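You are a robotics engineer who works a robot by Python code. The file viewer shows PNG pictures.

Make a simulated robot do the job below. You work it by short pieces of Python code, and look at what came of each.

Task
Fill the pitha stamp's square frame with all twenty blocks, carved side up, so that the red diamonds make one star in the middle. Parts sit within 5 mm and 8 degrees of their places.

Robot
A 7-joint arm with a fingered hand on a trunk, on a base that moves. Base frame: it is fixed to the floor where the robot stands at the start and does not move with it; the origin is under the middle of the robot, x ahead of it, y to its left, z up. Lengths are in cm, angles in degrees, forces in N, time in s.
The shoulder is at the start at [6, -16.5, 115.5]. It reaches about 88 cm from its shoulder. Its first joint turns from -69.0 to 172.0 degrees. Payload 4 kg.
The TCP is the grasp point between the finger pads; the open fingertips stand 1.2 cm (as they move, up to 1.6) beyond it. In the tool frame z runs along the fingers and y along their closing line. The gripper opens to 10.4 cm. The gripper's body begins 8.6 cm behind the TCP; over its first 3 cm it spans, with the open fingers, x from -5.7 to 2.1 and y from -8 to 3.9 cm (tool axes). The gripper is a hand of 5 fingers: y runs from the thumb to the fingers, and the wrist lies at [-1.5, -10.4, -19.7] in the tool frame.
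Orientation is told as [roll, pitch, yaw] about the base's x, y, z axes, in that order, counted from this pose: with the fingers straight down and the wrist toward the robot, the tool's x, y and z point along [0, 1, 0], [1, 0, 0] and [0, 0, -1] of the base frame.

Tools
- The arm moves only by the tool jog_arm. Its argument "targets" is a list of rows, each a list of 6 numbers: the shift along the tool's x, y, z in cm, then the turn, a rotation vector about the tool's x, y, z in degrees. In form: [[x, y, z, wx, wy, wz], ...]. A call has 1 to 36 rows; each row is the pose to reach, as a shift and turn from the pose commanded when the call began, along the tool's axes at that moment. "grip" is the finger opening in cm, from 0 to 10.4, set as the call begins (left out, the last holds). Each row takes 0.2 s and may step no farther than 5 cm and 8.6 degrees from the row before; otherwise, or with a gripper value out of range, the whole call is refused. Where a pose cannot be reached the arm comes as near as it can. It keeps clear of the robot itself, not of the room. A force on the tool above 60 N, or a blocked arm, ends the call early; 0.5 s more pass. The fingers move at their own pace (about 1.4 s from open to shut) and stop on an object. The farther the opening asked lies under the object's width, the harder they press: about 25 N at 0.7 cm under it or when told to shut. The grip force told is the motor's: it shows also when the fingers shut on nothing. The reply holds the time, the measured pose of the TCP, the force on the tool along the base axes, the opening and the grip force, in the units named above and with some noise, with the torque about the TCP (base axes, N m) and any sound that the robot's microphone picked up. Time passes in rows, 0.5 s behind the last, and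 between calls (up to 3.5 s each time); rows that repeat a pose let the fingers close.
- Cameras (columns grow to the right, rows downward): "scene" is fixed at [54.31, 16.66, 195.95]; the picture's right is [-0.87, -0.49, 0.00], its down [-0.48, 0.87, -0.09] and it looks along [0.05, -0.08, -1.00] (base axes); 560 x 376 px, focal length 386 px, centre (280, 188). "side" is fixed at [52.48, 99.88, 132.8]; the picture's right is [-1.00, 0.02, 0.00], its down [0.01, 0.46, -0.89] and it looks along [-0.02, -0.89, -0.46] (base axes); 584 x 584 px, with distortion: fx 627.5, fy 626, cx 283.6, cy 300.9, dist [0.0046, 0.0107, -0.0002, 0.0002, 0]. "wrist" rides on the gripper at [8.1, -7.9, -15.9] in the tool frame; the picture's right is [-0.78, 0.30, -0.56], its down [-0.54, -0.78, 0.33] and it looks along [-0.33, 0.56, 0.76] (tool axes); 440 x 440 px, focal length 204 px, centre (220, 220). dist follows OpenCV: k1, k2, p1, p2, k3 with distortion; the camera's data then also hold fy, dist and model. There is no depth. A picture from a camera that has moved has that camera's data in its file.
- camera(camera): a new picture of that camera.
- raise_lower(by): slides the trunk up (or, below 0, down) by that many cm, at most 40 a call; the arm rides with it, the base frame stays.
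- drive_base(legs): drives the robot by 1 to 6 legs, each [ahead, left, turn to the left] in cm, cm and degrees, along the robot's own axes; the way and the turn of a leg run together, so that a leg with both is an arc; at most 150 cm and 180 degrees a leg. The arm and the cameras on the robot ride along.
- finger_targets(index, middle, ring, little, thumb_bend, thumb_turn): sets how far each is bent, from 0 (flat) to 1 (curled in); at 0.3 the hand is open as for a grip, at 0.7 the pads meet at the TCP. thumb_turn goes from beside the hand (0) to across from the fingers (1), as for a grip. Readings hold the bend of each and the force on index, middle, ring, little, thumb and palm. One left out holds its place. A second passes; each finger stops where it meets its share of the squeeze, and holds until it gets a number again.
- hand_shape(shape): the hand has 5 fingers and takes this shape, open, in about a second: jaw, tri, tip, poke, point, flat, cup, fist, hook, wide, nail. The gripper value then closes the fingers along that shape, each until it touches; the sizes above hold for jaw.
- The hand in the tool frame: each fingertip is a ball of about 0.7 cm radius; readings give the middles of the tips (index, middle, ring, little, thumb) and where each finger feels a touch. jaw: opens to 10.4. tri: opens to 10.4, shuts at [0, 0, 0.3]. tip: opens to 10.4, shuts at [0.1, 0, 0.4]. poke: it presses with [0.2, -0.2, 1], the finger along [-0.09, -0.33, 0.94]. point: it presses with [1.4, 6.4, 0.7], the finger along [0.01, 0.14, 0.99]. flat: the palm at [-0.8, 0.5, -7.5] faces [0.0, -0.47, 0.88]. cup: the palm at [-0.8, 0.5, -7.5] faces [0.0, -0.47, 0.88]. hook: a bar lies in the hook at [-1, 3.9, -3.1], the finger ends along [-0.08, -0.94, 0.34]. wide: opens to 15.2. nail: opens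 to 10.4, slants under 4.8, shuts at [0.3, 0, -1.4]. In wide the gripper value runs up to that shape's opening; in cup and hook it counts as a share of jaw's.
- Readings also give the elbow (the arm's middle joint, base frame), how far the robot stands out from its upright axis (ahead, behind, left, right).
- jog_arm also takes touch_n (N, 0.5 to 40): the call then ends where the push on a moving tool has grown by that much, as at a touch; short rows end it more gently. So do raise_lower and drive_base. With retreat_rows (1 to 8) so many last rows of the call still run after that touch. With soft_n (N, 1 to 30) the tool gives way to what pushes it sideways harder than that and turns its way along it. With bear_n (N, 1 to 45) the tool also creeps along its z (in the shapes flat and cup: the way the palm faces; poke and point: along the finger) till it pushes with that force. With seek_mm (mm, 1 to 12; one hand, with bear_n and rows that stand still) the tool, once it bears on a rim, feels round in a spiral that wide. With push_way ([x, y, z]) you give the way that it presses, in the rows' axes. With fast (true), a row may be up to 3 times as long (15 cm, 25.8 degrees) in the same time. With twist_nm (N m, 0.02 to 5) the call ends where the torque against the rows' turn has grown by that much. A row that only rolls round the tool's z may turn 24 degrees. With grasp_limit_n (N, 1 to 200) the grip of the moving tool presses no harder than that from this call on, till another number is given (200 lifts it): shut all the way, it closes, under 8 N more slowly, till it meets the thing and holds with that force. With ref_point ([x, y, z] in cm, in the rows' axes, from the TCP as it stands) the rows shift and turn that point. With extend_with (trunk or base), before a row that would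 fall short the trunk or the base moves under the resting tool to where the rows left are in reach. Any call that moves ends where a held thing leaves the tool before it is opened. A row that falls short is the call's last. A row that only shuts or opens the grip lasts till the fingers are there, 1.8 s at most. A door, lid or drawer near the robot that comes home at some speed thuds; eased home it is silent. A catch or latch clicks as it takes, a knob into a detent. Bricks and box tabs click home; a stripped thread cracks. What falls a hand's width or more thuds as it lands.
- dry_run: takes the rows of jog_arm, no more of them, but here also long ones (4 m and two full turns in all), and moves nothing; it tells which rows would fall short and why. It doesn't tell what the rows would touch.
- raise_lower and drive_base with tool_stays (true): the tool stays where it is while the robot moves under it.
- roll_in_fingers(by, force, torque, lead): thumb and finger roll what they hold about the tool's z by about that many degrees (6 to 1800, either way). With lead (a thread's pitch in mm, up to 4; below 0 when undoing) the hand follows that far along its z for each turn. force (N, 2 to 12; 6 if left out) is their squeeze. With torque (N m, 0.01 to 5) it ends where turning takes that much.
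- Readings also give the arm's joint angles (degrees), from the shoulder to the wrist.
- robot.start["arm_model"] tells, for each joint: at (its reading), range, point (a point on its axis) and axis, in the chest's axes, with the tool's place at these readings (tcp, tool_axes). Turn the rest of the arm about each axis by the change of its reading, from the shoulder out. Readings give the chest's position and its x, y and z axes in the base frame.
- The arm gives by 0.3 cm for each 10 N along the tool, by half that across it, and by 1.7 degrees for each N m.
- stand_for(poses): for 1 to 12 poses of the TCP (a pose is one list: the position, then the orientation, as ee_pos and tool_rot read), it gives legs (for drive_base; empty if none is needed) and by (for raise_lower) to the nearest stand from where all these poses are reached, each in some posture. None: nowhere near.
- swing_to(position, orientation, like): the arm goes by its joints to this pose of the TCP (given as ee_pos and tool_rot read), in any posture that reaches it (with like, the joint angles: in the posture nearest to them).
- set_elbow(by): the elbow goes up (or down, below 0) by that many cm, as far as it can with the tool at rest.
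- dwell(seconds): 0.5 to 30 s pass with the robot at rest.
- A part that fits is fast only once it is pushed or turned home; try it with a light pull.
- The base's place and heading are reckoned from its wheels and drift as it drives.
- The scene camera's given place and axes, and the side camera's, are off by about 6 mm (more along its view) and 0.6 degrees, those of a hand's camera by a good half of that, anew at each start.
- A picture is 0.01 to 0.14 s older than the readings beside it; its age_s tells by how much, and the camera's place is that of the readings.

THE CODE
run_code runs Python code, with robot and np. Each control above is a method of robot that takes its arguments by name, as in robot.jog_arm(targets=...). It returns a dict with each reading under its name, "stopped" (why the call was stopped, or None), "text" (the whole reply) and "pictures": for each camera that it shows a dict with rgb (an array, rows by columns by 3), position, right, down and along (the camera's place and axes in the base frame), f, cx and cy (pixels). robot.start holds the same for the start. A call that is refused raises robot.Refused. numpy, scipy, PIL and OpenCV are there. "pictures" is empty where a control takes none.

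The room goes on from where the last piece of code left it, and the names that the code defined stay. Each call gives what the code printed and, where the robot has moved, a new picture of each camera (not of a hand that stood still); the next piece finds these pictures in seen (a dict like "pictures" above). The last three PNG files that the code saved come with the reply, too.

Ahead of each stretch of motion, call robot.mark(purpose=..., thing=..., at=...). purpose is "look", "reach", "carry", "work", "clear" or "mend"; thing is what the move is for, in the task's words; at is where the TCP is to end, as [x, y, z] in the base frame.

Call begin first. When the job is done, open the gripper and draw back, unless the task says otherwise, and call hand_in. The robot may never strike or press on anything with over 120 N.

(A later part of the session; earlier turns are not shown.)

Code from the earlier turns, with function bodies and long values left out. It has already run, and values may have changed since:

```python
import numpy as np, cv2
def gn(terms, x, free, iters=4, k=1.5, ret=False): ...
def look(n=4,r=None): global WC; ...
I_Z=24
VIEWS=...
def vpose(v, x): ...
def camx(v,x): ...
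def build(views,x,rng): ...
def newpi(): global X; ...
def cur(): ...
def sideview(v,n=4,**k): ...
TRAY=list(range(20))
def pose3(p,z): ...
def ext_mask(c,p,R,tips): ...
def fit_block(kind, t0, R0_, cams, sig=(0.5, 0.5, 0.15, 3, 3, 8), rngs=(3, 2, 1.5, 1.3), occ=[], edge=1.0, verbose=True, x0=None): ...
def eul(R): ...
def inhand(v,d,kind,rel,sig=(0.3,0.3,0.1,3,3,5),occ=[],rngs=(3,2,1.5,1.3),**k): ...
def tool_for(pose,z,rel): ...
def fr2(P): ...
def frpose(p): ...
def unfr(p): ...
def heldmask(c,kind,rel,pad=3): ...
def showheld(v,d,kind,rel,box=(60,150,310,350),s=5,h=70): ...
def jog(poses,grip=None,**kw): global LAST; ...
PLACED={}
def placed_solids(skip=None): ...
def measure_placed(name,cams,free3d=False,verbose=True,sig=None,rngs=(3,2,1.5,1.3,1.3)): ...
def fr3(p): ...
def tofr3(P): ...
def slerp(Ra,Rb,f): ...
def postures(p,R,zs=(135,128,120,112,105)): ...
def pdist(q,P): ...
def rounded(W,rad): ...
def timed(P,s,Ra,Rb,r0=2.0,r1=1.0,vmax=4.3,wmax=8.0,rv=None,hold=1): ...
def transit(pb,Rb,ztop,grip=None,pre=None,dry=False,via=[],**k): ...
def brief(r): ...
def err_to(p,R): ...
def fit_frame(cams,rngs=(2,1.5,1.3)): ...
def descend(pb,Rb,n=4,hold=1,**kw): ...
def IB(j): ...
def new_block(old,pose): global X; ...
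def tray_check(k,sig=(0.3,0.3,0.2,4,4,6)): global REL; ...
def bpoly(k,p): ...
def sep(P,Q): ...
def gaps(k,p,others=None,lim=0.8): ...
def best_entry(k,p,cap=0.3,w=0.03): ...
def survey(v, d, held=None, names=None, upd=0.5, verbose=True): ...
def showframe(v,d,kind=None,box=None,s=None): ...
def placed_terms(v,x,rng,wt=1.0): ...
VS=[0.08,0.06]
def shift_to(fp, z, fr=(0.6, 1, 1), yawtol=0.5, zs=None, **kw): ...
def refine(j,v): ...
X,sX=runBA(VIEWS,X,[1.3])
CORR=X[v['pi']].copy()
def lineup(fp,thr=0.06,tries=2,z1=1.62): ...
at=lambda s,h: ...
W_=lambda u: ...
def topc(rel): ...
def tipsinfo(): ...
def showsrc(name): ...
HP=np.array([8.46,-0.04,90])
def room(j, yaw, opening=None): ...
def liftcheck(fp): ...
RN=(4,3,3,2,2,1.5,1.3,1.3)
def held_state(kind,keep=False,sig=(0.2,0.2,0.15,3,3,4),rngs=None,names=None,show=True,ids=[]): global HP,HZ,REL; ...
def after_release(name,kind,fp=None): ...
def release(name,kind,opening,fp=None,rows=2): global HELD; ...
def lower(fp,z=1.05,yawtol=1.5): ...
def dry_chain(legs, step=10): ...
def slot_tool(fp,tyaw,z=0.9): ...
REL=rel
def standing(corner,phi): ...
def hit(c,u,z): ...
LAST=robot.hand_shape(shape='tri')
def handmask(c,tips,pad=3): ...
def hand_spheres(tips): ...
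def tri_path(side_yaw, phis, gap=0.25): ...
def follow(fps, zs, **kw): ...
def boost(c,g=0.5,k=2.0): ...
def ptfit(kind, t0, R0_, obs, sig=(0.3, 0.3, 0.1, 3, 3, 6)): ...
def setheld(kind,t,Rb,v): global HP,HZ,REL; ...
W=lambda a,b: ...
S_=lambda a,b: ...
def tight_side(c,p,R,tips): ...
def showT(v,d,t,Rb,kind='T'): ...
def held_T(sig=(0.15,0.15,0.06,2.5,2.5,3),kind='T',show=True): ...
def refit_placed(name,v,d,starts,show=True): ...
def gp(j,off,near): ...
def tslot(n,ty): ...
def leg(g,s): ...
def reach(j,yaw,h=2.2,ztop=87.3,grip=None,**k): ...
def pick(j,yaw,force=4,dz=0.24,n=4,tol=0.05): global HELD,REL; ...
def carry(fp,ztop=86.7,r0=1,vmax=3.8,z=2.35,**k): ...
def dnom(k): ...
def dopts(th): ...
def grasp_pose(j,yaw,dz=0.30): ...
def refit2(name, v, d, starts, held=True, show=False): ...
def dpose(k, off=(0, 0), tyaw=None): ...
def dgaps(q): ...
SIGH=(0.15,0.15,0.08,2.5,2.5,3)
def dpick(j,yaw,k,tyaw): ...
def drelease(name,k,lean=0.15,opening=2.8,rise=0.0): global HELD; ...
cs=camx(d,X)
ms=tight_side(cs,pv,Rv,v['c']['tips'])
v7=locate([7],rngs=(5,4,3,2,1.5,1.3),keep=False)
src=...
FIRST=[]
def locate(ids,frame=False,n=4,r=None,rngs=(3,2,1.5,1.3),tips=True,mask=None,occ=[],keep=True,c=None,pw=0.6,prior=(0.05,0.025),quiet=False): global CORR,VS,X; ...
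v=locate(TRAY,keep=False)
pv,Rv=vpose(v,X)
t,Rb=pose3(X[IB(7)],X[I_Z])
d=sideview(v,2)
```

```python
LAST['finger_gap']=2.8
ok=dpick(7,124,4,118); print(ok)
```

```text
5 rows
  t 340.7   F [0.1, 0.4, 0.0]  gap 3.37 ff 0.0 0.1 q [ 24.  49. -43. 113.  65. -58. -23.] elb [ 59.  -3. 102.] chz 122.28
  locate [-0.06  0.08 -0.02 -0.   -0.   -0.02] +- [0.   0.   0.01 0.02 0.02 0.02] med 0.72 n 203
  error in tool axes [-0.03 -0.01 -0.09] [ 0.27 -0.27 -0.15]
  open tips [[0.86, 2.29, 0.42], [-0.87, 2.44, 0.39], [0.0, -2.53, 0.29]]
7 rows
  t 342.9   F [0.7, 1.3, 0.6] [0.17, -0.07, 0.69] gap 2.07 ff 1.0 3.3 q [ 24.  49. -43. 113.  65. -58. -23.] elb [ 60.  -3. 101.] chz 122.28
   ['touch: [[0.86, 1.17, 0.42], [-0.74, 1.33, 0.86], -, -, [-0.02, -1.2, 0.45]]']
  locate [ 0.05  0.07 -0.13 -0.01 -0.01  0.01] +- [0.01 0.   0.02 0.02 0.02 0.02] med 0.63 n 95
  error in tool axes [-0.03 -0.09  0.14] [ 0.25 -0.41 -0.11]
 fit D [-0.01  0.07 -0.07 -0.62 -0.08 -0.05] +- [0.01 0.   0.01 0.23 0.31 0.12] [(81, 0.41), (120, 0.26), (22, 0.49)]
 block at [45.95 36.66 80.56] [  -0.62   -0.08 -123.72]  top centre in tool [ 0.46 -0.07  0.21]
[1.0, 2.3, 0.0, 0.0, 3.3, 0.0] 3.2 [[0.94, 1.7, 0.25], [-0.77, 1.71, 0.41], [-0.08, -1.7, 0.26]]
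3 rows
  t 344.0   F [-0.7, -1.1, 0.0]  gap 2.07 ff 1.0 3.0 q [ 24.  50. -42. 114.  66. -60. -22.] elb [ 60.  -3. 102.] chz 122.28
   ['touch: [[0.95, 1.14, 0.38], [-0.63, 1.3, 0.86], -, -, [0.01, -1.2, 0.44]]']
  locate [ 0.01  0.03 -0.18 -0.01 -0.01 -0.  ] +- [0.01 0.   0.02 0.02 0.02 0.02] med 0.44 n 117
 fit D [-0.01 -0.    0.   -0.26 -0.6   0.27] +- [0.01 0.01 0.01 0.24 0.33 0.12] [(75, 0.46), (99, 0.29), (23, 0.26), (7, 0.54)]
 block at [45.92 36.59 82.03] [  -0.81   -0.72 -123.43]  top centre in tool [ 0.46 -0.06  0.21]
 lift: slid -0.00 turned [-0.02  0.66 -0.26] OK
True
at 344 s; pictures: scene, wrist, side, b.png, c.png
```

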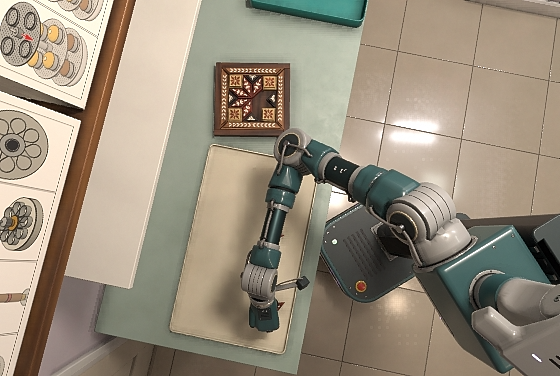

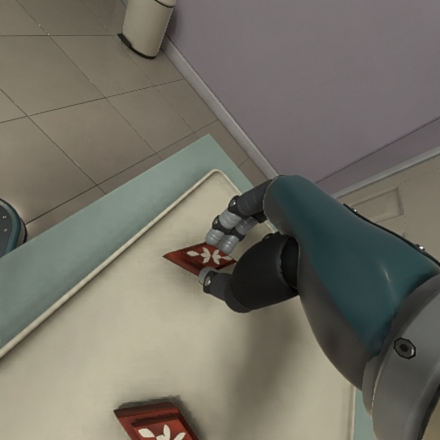

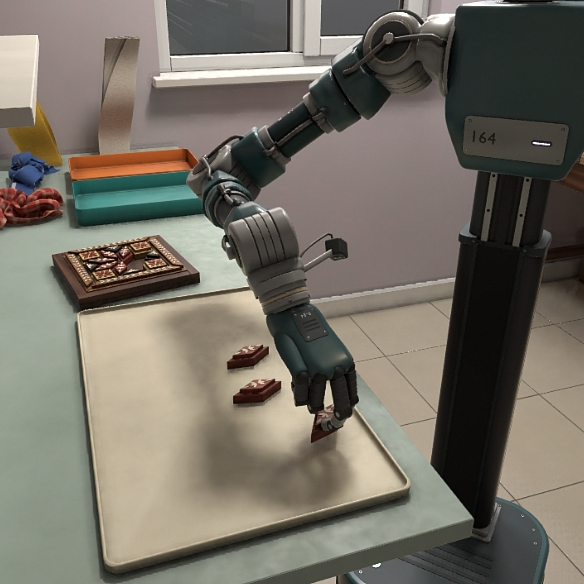

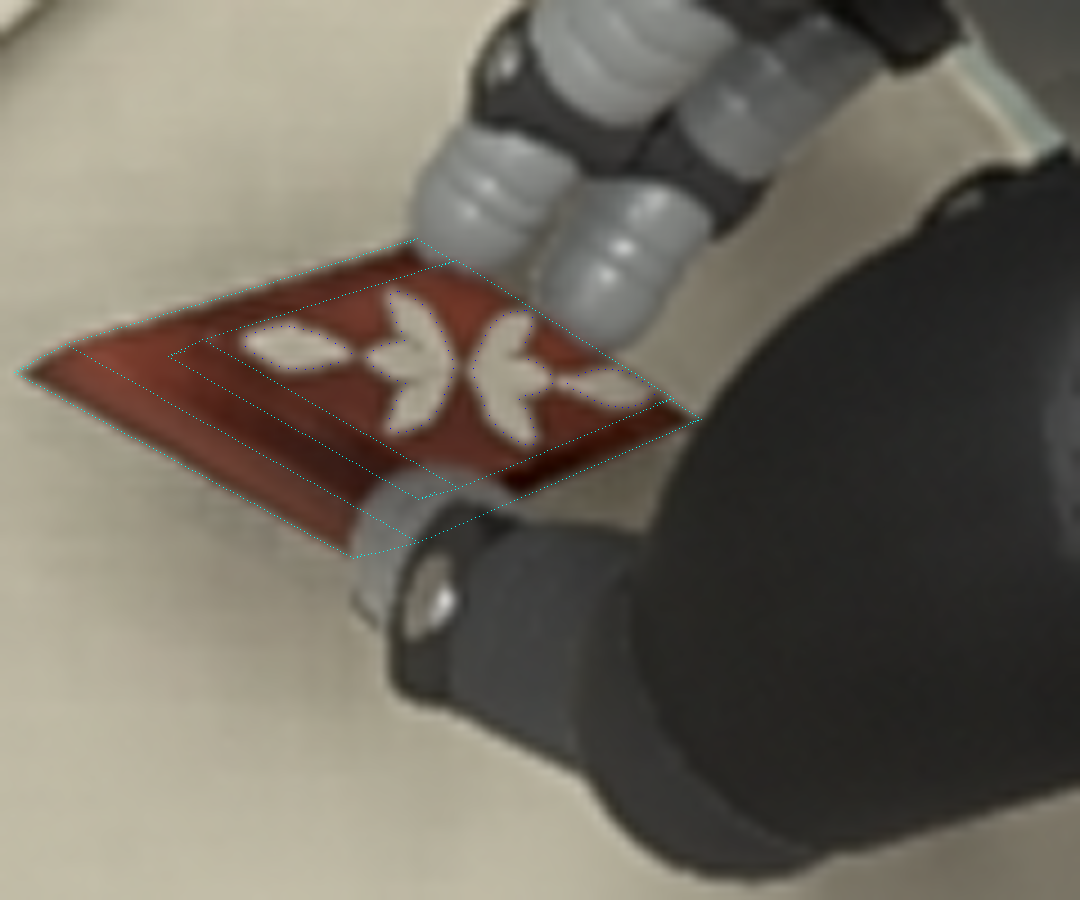

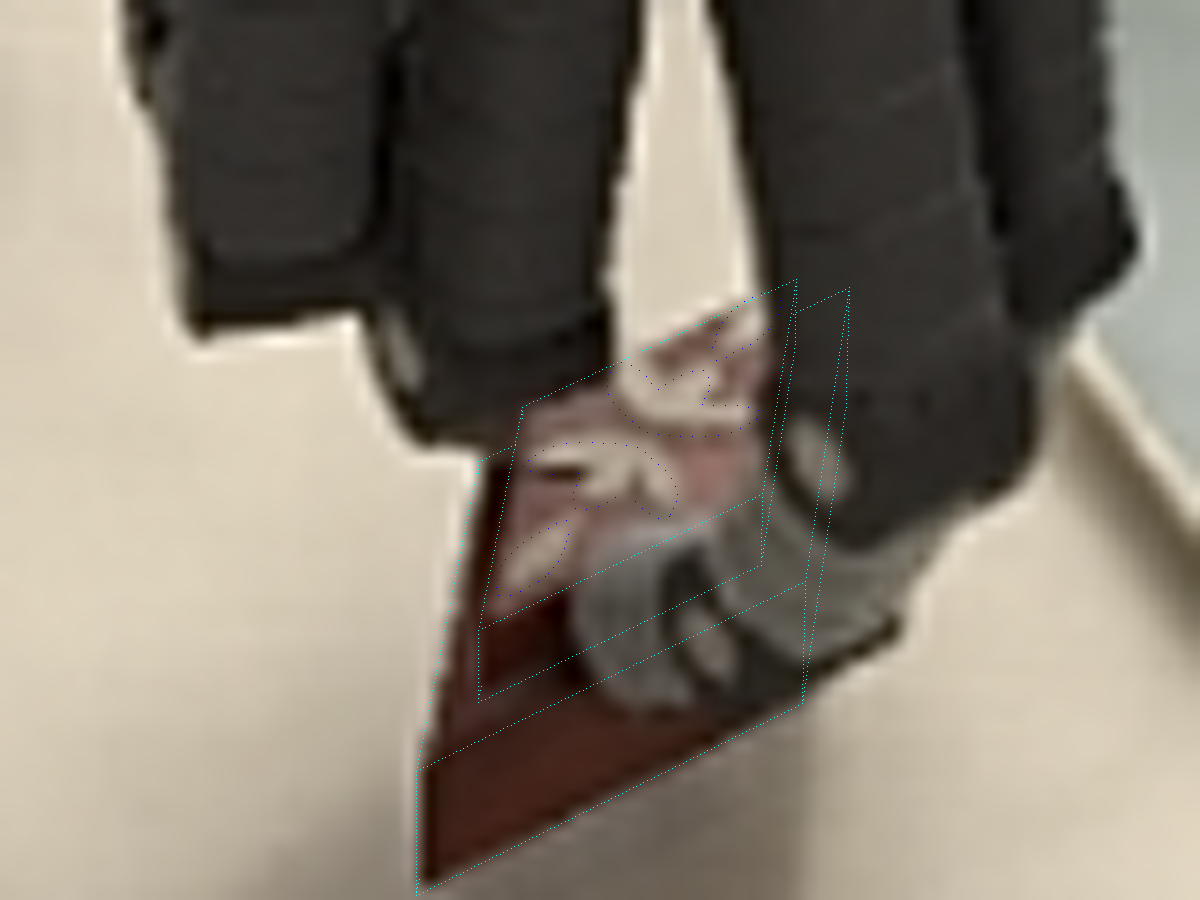

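```python
FIRST[:]=[]
fp=dpose(4,(-0.1,-0.05),118); print(fp,dgaps(fp))
v,d=carry(fp)
for nme in ('D5','TE'): 
    q=PLACED[nme][1].copy(); refit2(nme,v,d,[q,q+[-0.15,0,0]])
print('D4',dgaps(dnom(4)))
```

```text
[ -3.68  -1.53 202.5 ] {'BS': 0.149, 'SSE': -0.093, 'TS': 0.033, 'D1': 0.267, 'D0': 0.338, 'D7': 0.369, 'D6': 0.482, 'D5': 0.247}
21 rows
  t 349.2   F [0.0, -0.7, -0.2]  gap 2.07 ff 1.0 3.0 q [  90.  107. -128.   54.  148.  -82. -131.] elb [ 57. -23. 121.] chz 122.13
   ['touch: [[0.77, 1.02, 0.27], [-0.75, 1.3, 0.76], -, -, [-0.02, -1.09, 0.39]]']
   [1.0, 1.9, 0.1, 0.1, 3.0, 0.0]
  locate [-0.01  0.    0.1   0.06 -0.01  0.  ] +- [0.   0.   0.   0.02 0.01 0.01] med 0.32 n 2243
 fit D [ 0.01  0.02  0.    1.14  0.51 -1.47] +- [0.02 0.01 0.03 0.33 0.43 0.18] [(69, 0.36), (107, 0.34), (16, 0.45)]
 block at [ 78.92 -17.37  83.5 ] [   0.9     0.34 -130.28]  top centre in tool [ 0.46 -0.08  0.2 ]
 survey {'BS': [0.01, 0.03, -0.07], 'BE': [0.01, 0.01, 0.09], 'BN': [0.03, 0.03, -0.31], 'BW': [0.0, 0.01, -0.06], 'SEN': [-0.01, -0.01, -0.01], 'SWS': [-0.01, -0.01, 0.24], 'SSE': [-0.0, -0.02, -0.03], 'TS': [-0.0, 0.01, -0.47], 'TE': [-0.09, -0.01, 0.28]}
 IN FRAME [  -3.72   -1.43 -158.62] above floor 2.23 tilt [0.9  0.34] {'BS': 0.089, 'SSE': 0.015, 'TS': -0.11, 'D1': 0.27, 'D0': 0.308, 'D7': 0.391, 'D6': 0.505, 'D5': 0.355}
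  D5 [-1.44 -3.7  66.05] score 37 n 136 moved [ 0.01  0.   -0.23]
  TE [ 0.01 -6.09  0.13] score 157 n 70 moved [-0.04 -0.01 -0.01]
D4 {'BS': 0.246, 'SSE': -0.03, 'TS': 0.086, 'D1': 0.202, 'D0': 0.288, 'D7': 0.333, 'D6': 0.444, 'D5': 0.211}
at 349 s; pictures: scene, wrist, side, b.png, c.png
```

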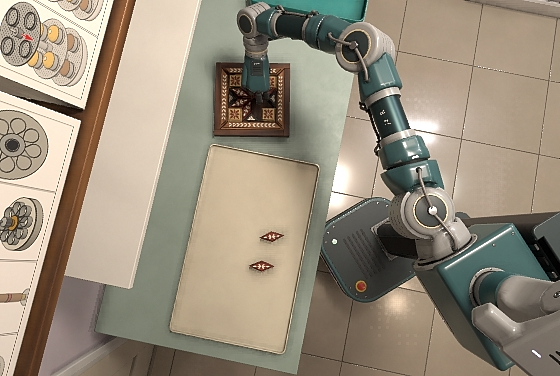

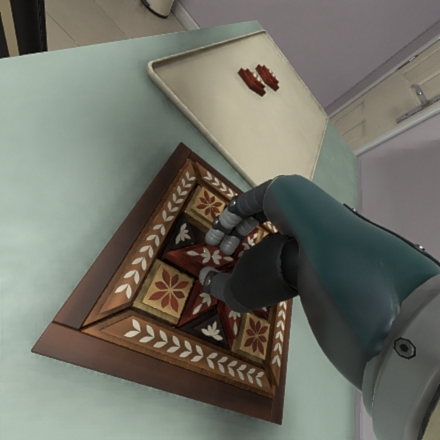

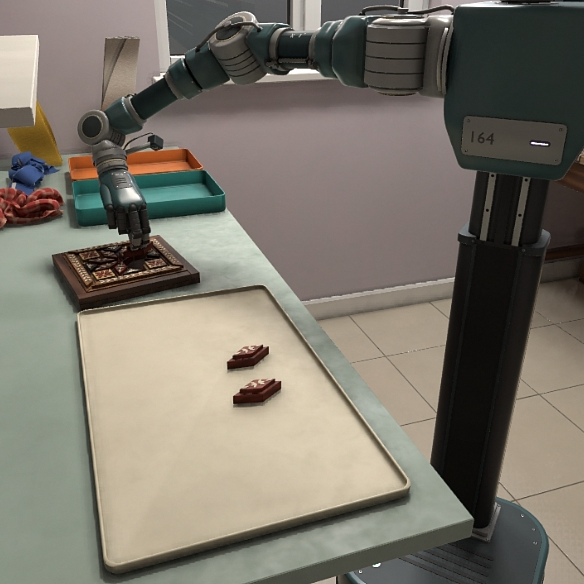

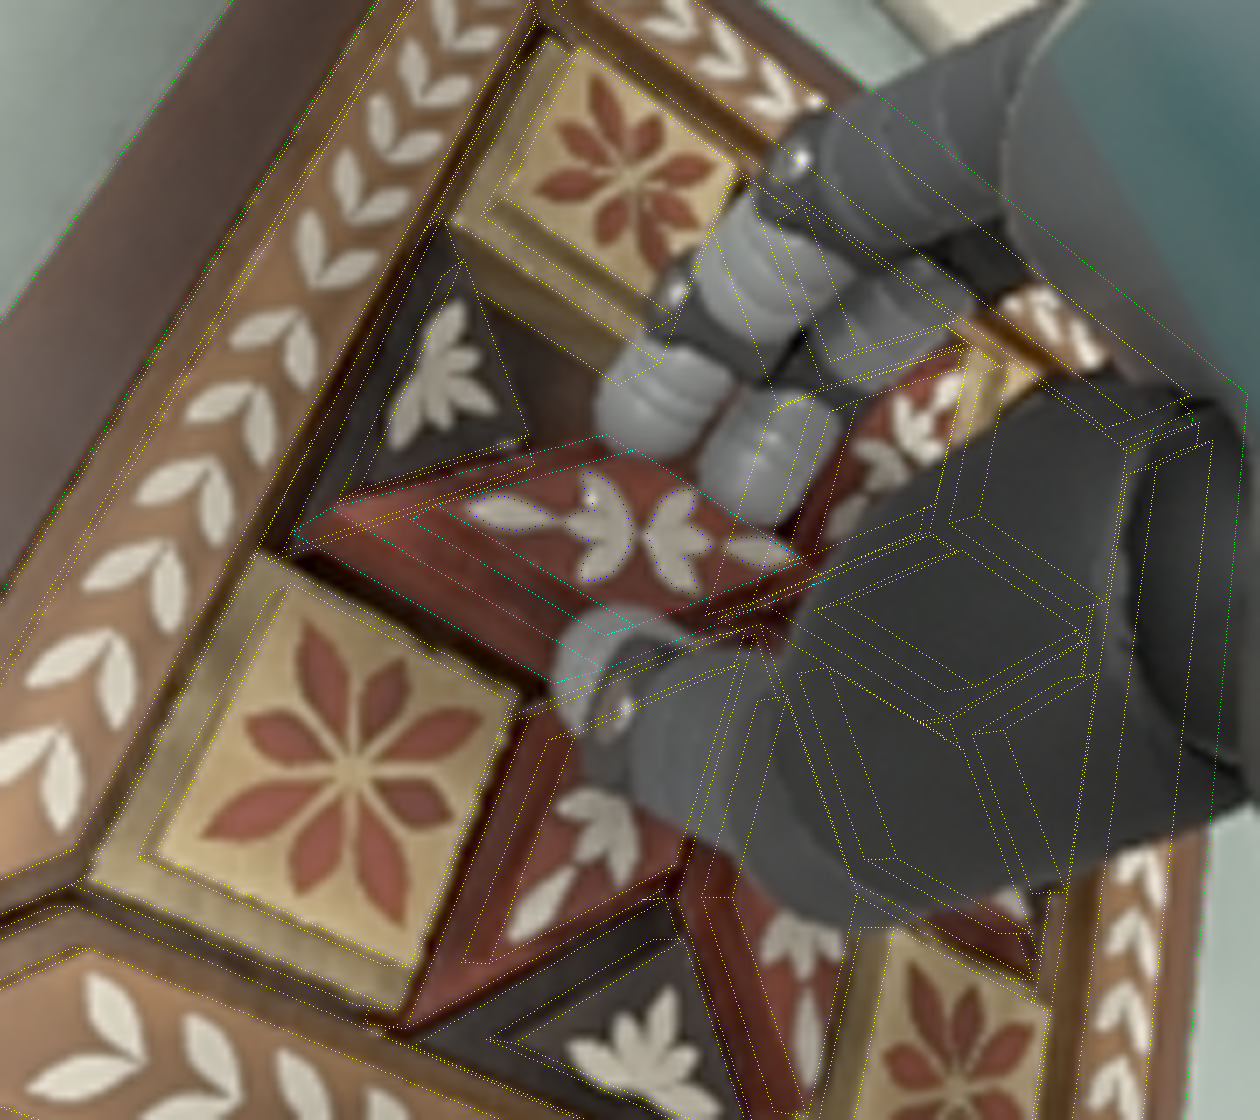

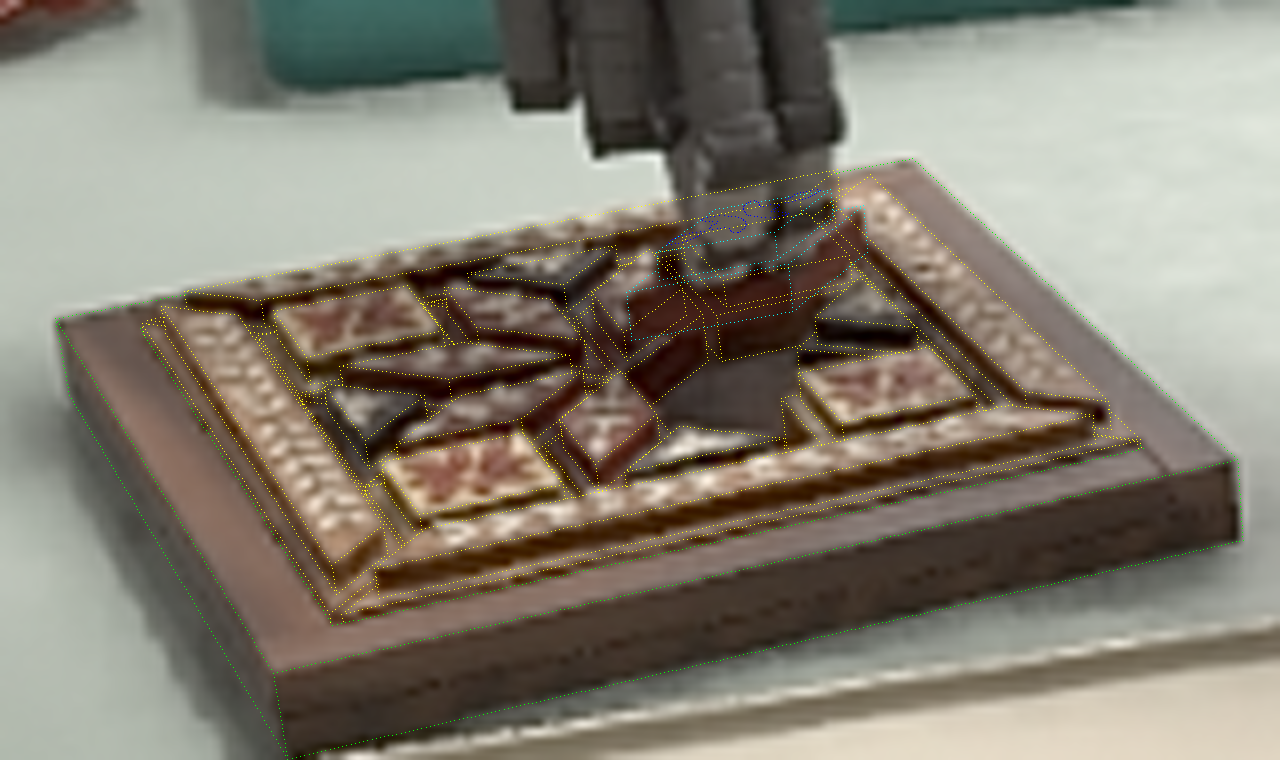

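```python
offs=[(-0.15,0.08),(-0.25,0.2),(-0.46,0.44),(-0.46,0.44),(-0.3,-0.1),(-0.25,-0.6),(-0.25,-0.6),(-0.1,-0.1),(-0.06,0.0),(-0.06,0.0)]
r=follow([dpose(4,o) for o in offs],[1.9,1.62,1.6,1.6,1.6,1.6,1.6,1.58,1.55,1.55],touch_n=2.5)
v,d=held_state('D',sig=SIGH,show=False)
q=PLACED['TS'][1].copy(); refit2('TS',v,d,[q,q+[-0.12,0.12,0],q+[-0.2,0.2,0]])
q=PLACED['SSE'][1].copy(); refit2('SSE',v,d,[q,q+[0,-0.2,0]])
print(dgaps(HP),dgaps(dnom(4))); showframe(v,d,'D')
```

```text
10 rows
  t 351.6   F [-0.2, 0.5, 0.4]  gap 2.08 ff 1.1 3.1 q [ 102.  108. -135.   52.  142.  -83. -131.] elb [ 57. -24. 119.] chz 122.52
   ['touch: [[0.8, 1.13, 0.27], [-0.66, 1.35, 0.76], -, -, [-0.06, -1.05, 0.43]]']
  locate [-0.07  0.12  0.03  0.08  0.    0.02] +- [0.   0.   0.   0.02 0.01 0.01] med 0.31 n 2179
 fit D [ 0.06  0.05  0.14 -1.39 -2.37  1.25] +- [0.02 0.01 0.03 0.34 0.47 0.18] [(72, 0.23), (98, 0.38), (5, 0.23)]
 block at [ 78.98 -17.43  82.73] [  -0.38   -1.66 -128.29]  top centre in tool [ 0.49 -0.15  0.06]
 survey {'BS': [0.0, 0.02, -0.04], 'BE': [0.0, 0.01, 0.04], 'BN': [0.01, 0.02, -0.06], 'BW': [0.0, 0.0, -0.09], 'SEN': [-0.01, -0.01, -0.01], 'SWS': [-0.01, -0.0, -0.16], 'SSE': [0.01, -0.13, -0.14], 'TS': [-0.06, -0.01, -0.14], 'TE': [0.01, 0.0, 0.17]}
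 IN FRAME [  -3.69   -1.52 -156.63] above floor 1.46 tilt [-0.38 -1.66] {'BS': 0.165, 'SSE': -0.029, 'TS': 0.105, 'D1': 0.291, 'D0': 0.267, 'D7': 0.441, 'D6': 0.549, 'D5': 0.252}
  TS [ -5.94   0.15 -87.63] score 128 n 70 moved [-0.02  0.01  0.55]
  SSE [-5.18 -5.19 89.94] score 60 n 152 moved [ 0.   -0.19 -0.29]
{'BS': 0.165, 'SSE': 0.147, 'TS': 0.098, 'D1': 0.291, 'D0': 0.267, 'D7': 0.441, 'D6': 0.549, 'D5': 0.252} {'BS': 0.245, 'SSE': 0.231, 'TS': 0.098, 'D1': 0.202, 'D0': 0.288, 'D7': 0.333, 'D6': 0.444, 'D5': 0.211}
at 352 s; pictures: scene, wrist, side, b.png, c.png
```

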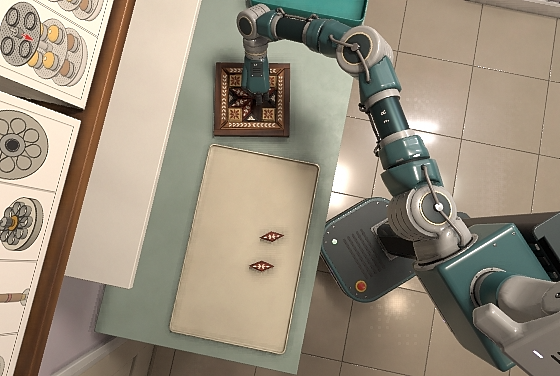

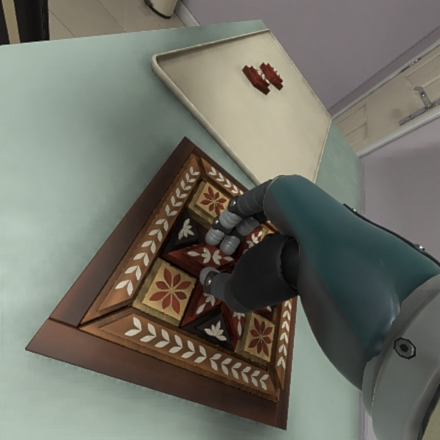

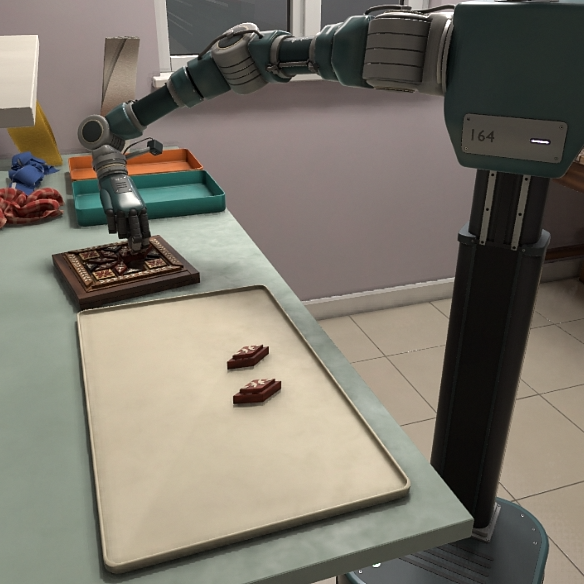

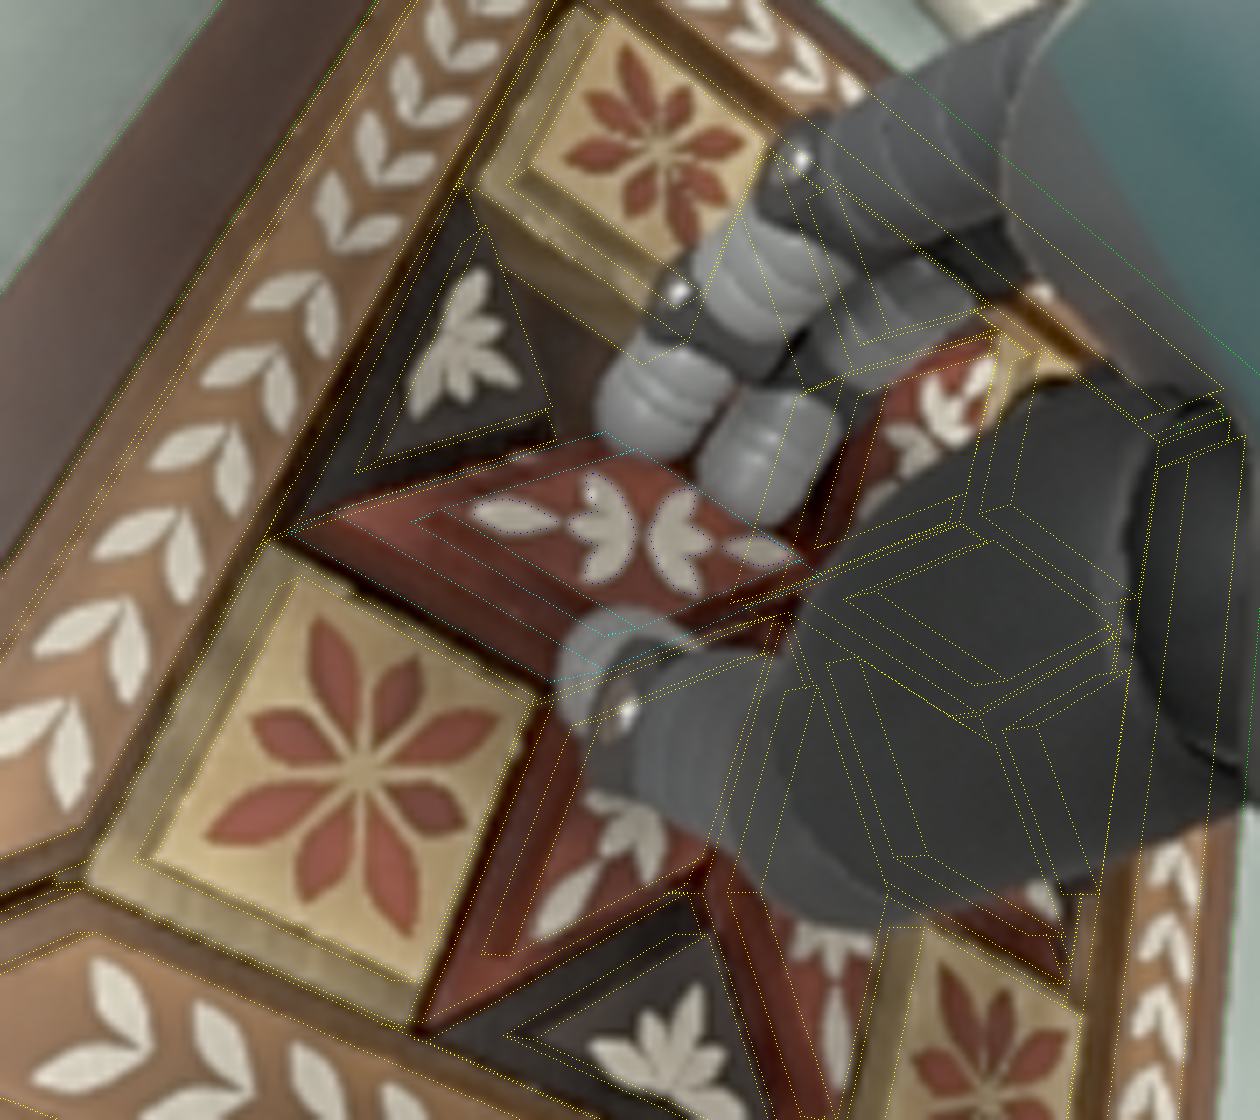

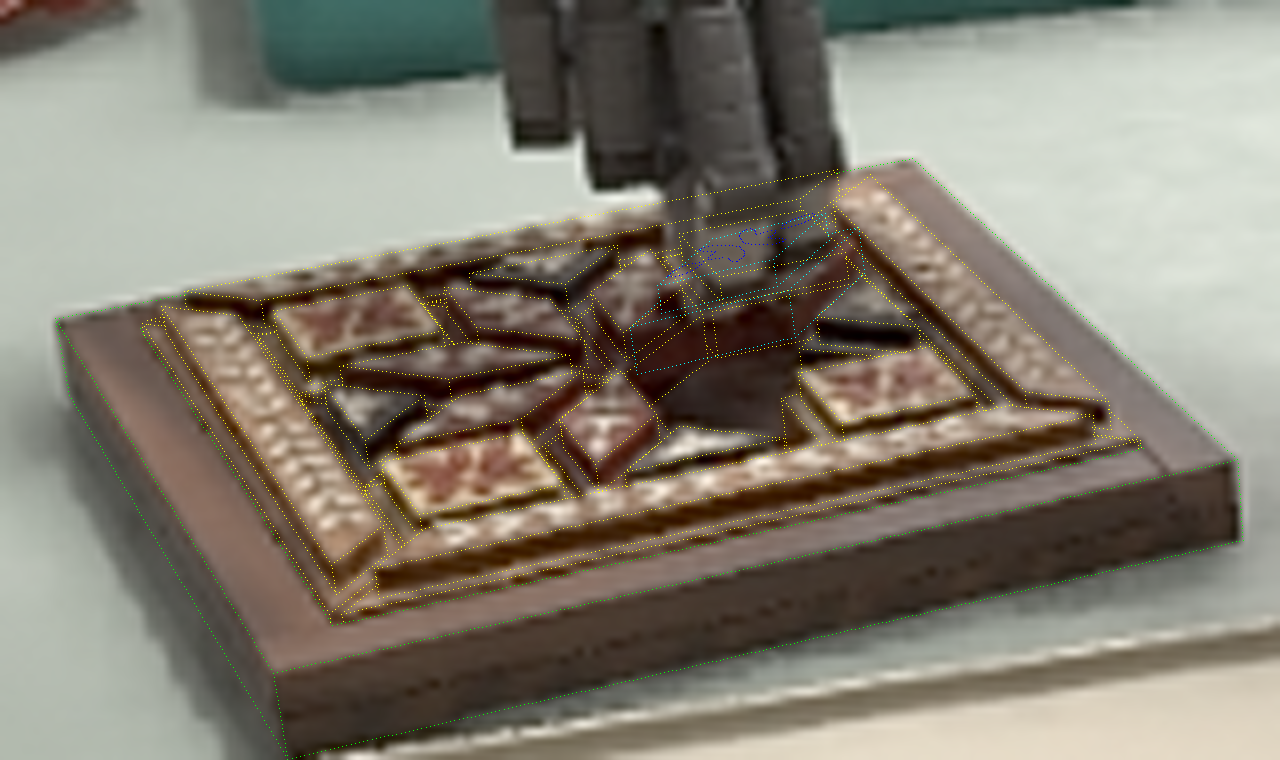

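```python
cam=np.array([8.1,-7.9,-15.9]); tc=topc(REL); ray=(tc-cam)/(tc-cam)[2]
REL=(REL[0]+ray*(0.29-tc[2]),REL[1]); print(topc(REL))
SIGF=(0.15,0.15,0.005,1.0,1.0,3)
v,d=held_state('D',sig=SIGF)
```

```text
[ 0.38 -0.04  0.29]
  locate [-0.07  0.13  0.04  0.07  0.01  0.02] +- [0.   0.   0.   0.02 0.01 0.01] med 0.28 n 2309
 fit D [ 0.02  0.    0.    0.67  0.53 -0.19] +- [0.01 0.   0.   0.33 0.42 0.17] [(69, 0.56), (103, 0.41), (16, 0.19)]
 block at [ 79.05 -17.29  82.51] [   0.3    -1.14 -128.48]  top centre in tool [ 0.39 -0.04  0.29]
 survey {'BS': [0.0, 0.01, -0.02], 'BE': [0.0, 0.0, 0.02], 'BN': [0.0, 0.01, -0.03], 'BW': [0.0, 0.0, -0.06], 'SEN': [-0.0, -0.0, 0.01], 'SWS': [-0.0, 0.0, -0.07], 'SSE': [0.0, 0.0, -0.01], 'TS': [-0.01, -0.01, -0.63], 'TE': [0.0, 0.0, 0.09]}
 IN FRAME [  -3.56   -1.42 -156.81] above floor 1.24 tilt [ 0.3  -1.14] {'BS': 0.287, 'SSE': 0.254, 'TS': 0.125, 'D1': 0.16, 'D0': 0.181, 'D7': 0.405, 'D6': 0.514, 'D5': 0.235}
at 352 s; pictures: b.png, c.png
```

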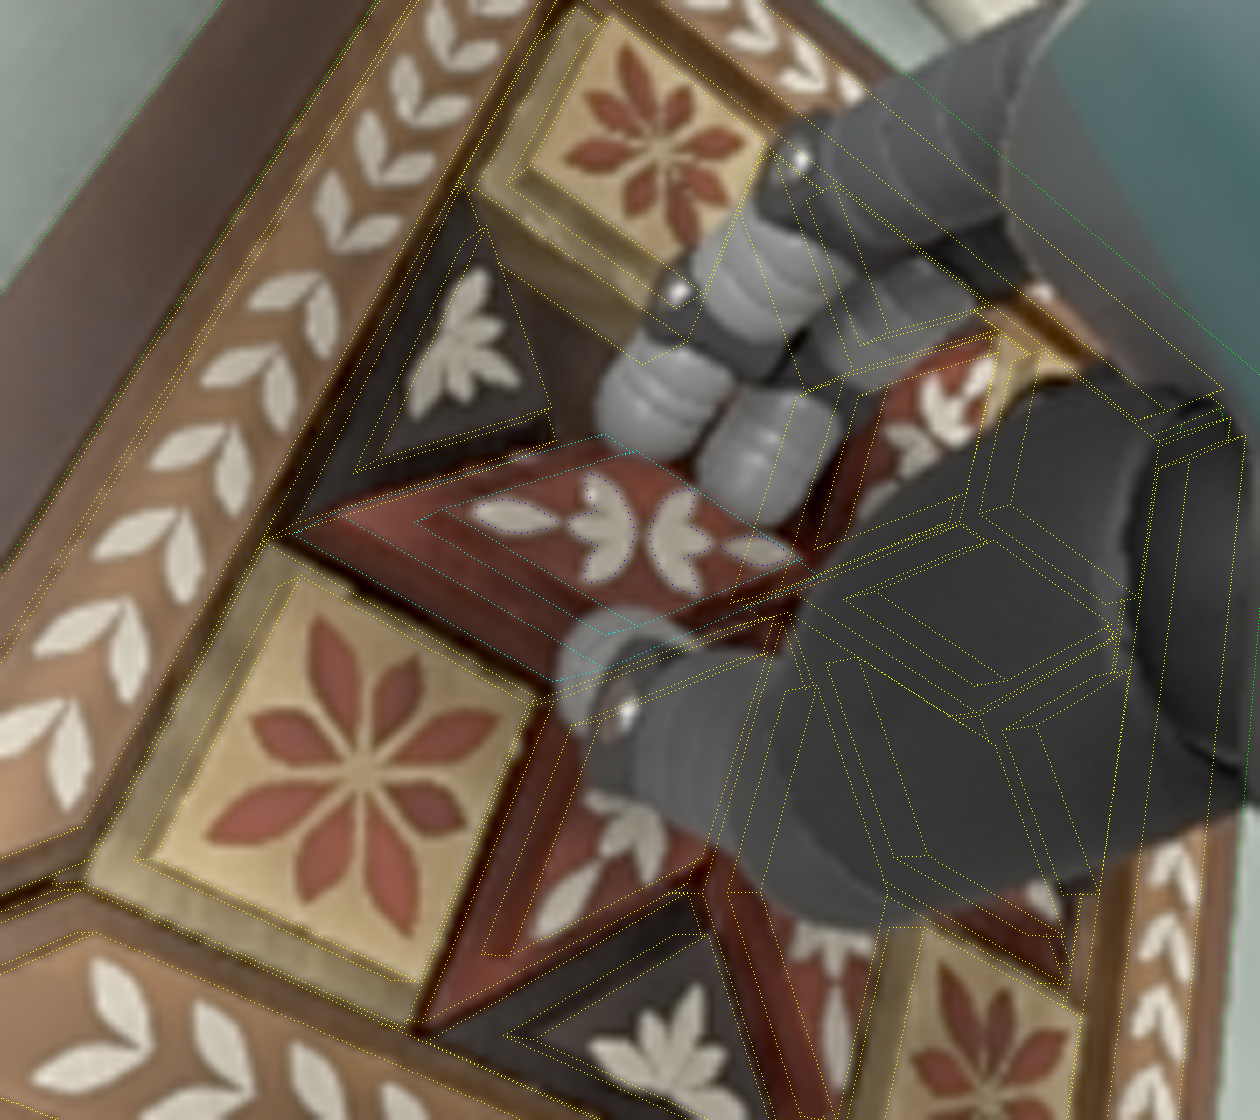

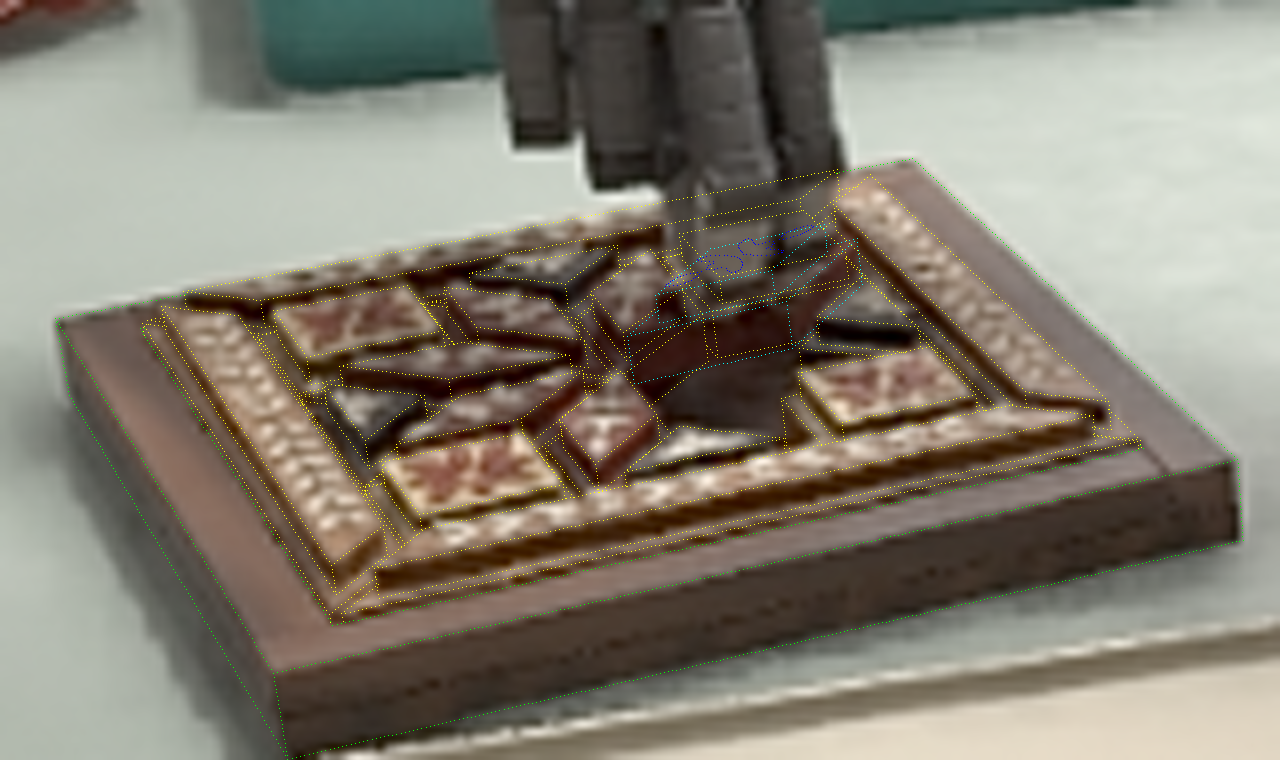

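```python
offs=[(0.02,0.04),(-0.04,-0.03),(-0.16,-0.16),(-0.16,-0.16)]
print(dgaps(dpose(4,offs[-1])))
r=follow([dpose(4,o) for o in offs],[1.08,1.05,1.05,1.05],touch_n=2.0)
v,d=held_state('D',sig=SIGF,show=False)
```

```text
{'BS': 0.084, 'SSE': 0.07, 'TS': 0.113, 'D1': 0.362, 'D0': 0.448, 'D7': 0.488, 'D6': 0.542, 'D5': 0.211}
4 rows
  t 352.6   F [0.4, 0.3, 0.2]  gap 2.08 ff 1.1 2.8 q [ 106.  110. -135.   51.  139.  -84. -130.] elb [ 56. -24. 118.] chz 122.54
   ['touch: [[0.77, 1.17, 0.36], [-0.7, 1.32, 0.83], -, -, [-0.07, -1.09, 0.36]]']
  locate [-0.1   0.08  0.07  0.07  0.01 -0.03] +- [0.   0.   0.   0.02 0.01 0.01] med 0.26 n 2329
 fit D [-0.02 -0.    0.   -1.02  0.83 -0.02] +- [0.01 0.   0.   0.32 0.44 0.17] [(63, 0.61), (106, 0.36), (11, 0.26)]
 block at [ 78.95 -17.6   82.38] [  -0.76   -0.27 -129.  ]  top centre in tool [ 0.37 -0.04  0.29]
 survey {'BS': [0.0, 0.01, -0.03], 'BE': [0.0, 0.0, -0.01], 'BN': [0.01, 0.01, -0.0], 'BW': [-0.0, -0.01, -0.06], 'SEN': [0.0, 0.01, -0.17], 'SWS': [0.0, 0.01, 0.14], 'SSE': [-0.0, -0.01, 0.11], 'TS': [-0.01, 0.0, 0.06], 'TE': [0.0, 0.0, -0.02]}
 IN FRAME [  -3.8    -1.65 -157.34] above floor 1.11 tilt [-0.76 -0.27] {'BS': 0.036, 'SSE': 0.067, 'TS': 0.088, 'D1': 0.382, 'D0': 0.441, 'D7': 0.522, 'D6': 0.597, 'D5': 0.245}
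at 353 s; pictures: scene, wrist, side
```

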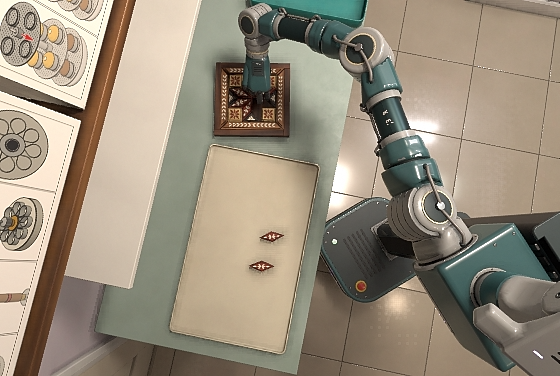

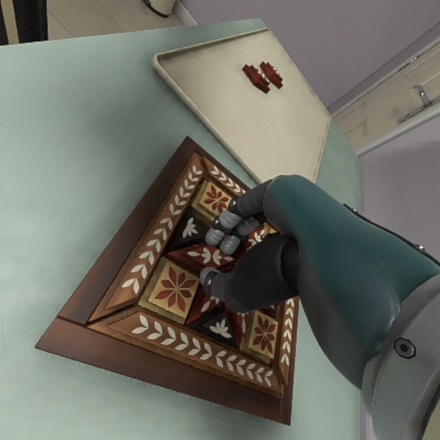

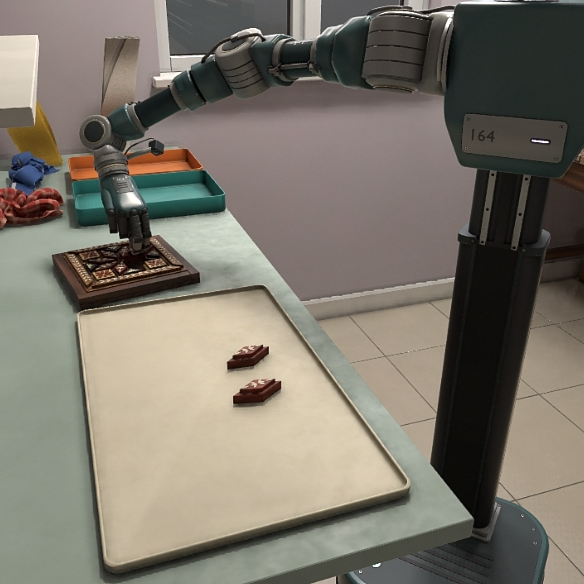

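```python
v,d=drelease('D4',4,lean=0.03,rise=-0.03,opening=2.8); print('D3',dgaps(dnom(3)),'D2',dgaps(dnom(2)))
```

```text
2 rows
  t 354.1   F [-0.5, 0.3, 0.6]  gap 2.86 ff 0.0 0.1 q [ 106.  110. -135.   51.  138.  -84. -129.] elb [ 56. -24. 118.] chz 122.54
  locate [-0.15  0.    0.09  0.05  0.05 -0.01] +- [0.   0.   0.   0.02 0.01 0.01] med 0.25 n 2260
 fit D [ 0.01  0.    0.01  0.4   0.3  -0.02] +- [0.01 0.01 0.02 0.44 0.44 0.15] [(90, 0.45), (133, 0.37), (19, 0.33)]
 PLACED D4 [  -3.69   -1.66 -157.01] free fit: z 0.01 tilt [0.4 0.3] {'BS': 0.15, 'SSE': 0.037, 'TS': 0.188, 'D1': 0.342, 'D0': 0.43, 'D7': 0.446, 'D6': 0.5, 'D5': 0.161}
 survey {'BS': [-0.0, 0.0, -0.02], 'BE': [0.0, 0.0, -0.02], 'BN': [-0.0, 0.0, 0.07], 'BW': [0.0, -0.0, 0.03], 'SEN': [0.0, 0.0, 0.11], 'SWS': [0.0, 0.01, 0.13], 'SSE': [-0.0, -0.0, 0.02], 'TS': [-0.0, -0.0, 0.64], 'TE': [0.0, 0.0, -0.01]}
  D4 [  -3.69   -1.66 -157.01] score 70 n 136 moved [-0.  0. -0.]
 off nominal [-0.11 -0.17  0.49] release shift [ 0.1  -0.01  0.33] along tool y -0.01
D3 {'BS': 0.246, 'SWS': 0.015, 'TS': -0.036, 'D1': 0.184, 'D0': 0.421, 'D7': 0.185, 'D6': 0.382, 'D5': 0.393, 'D4': 0.251} D2 {'BW': 0.235, 'SWS': -0.042, 'TW': 0.302, 'D1': 0.091, 'D0': 0.341, 'D7': 0.344, 'D6': 0.305, 'D5': 0.396, 'D4': 0.371}
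at 354 s; pictures: scene, wrist, side, b.png, c.png
```

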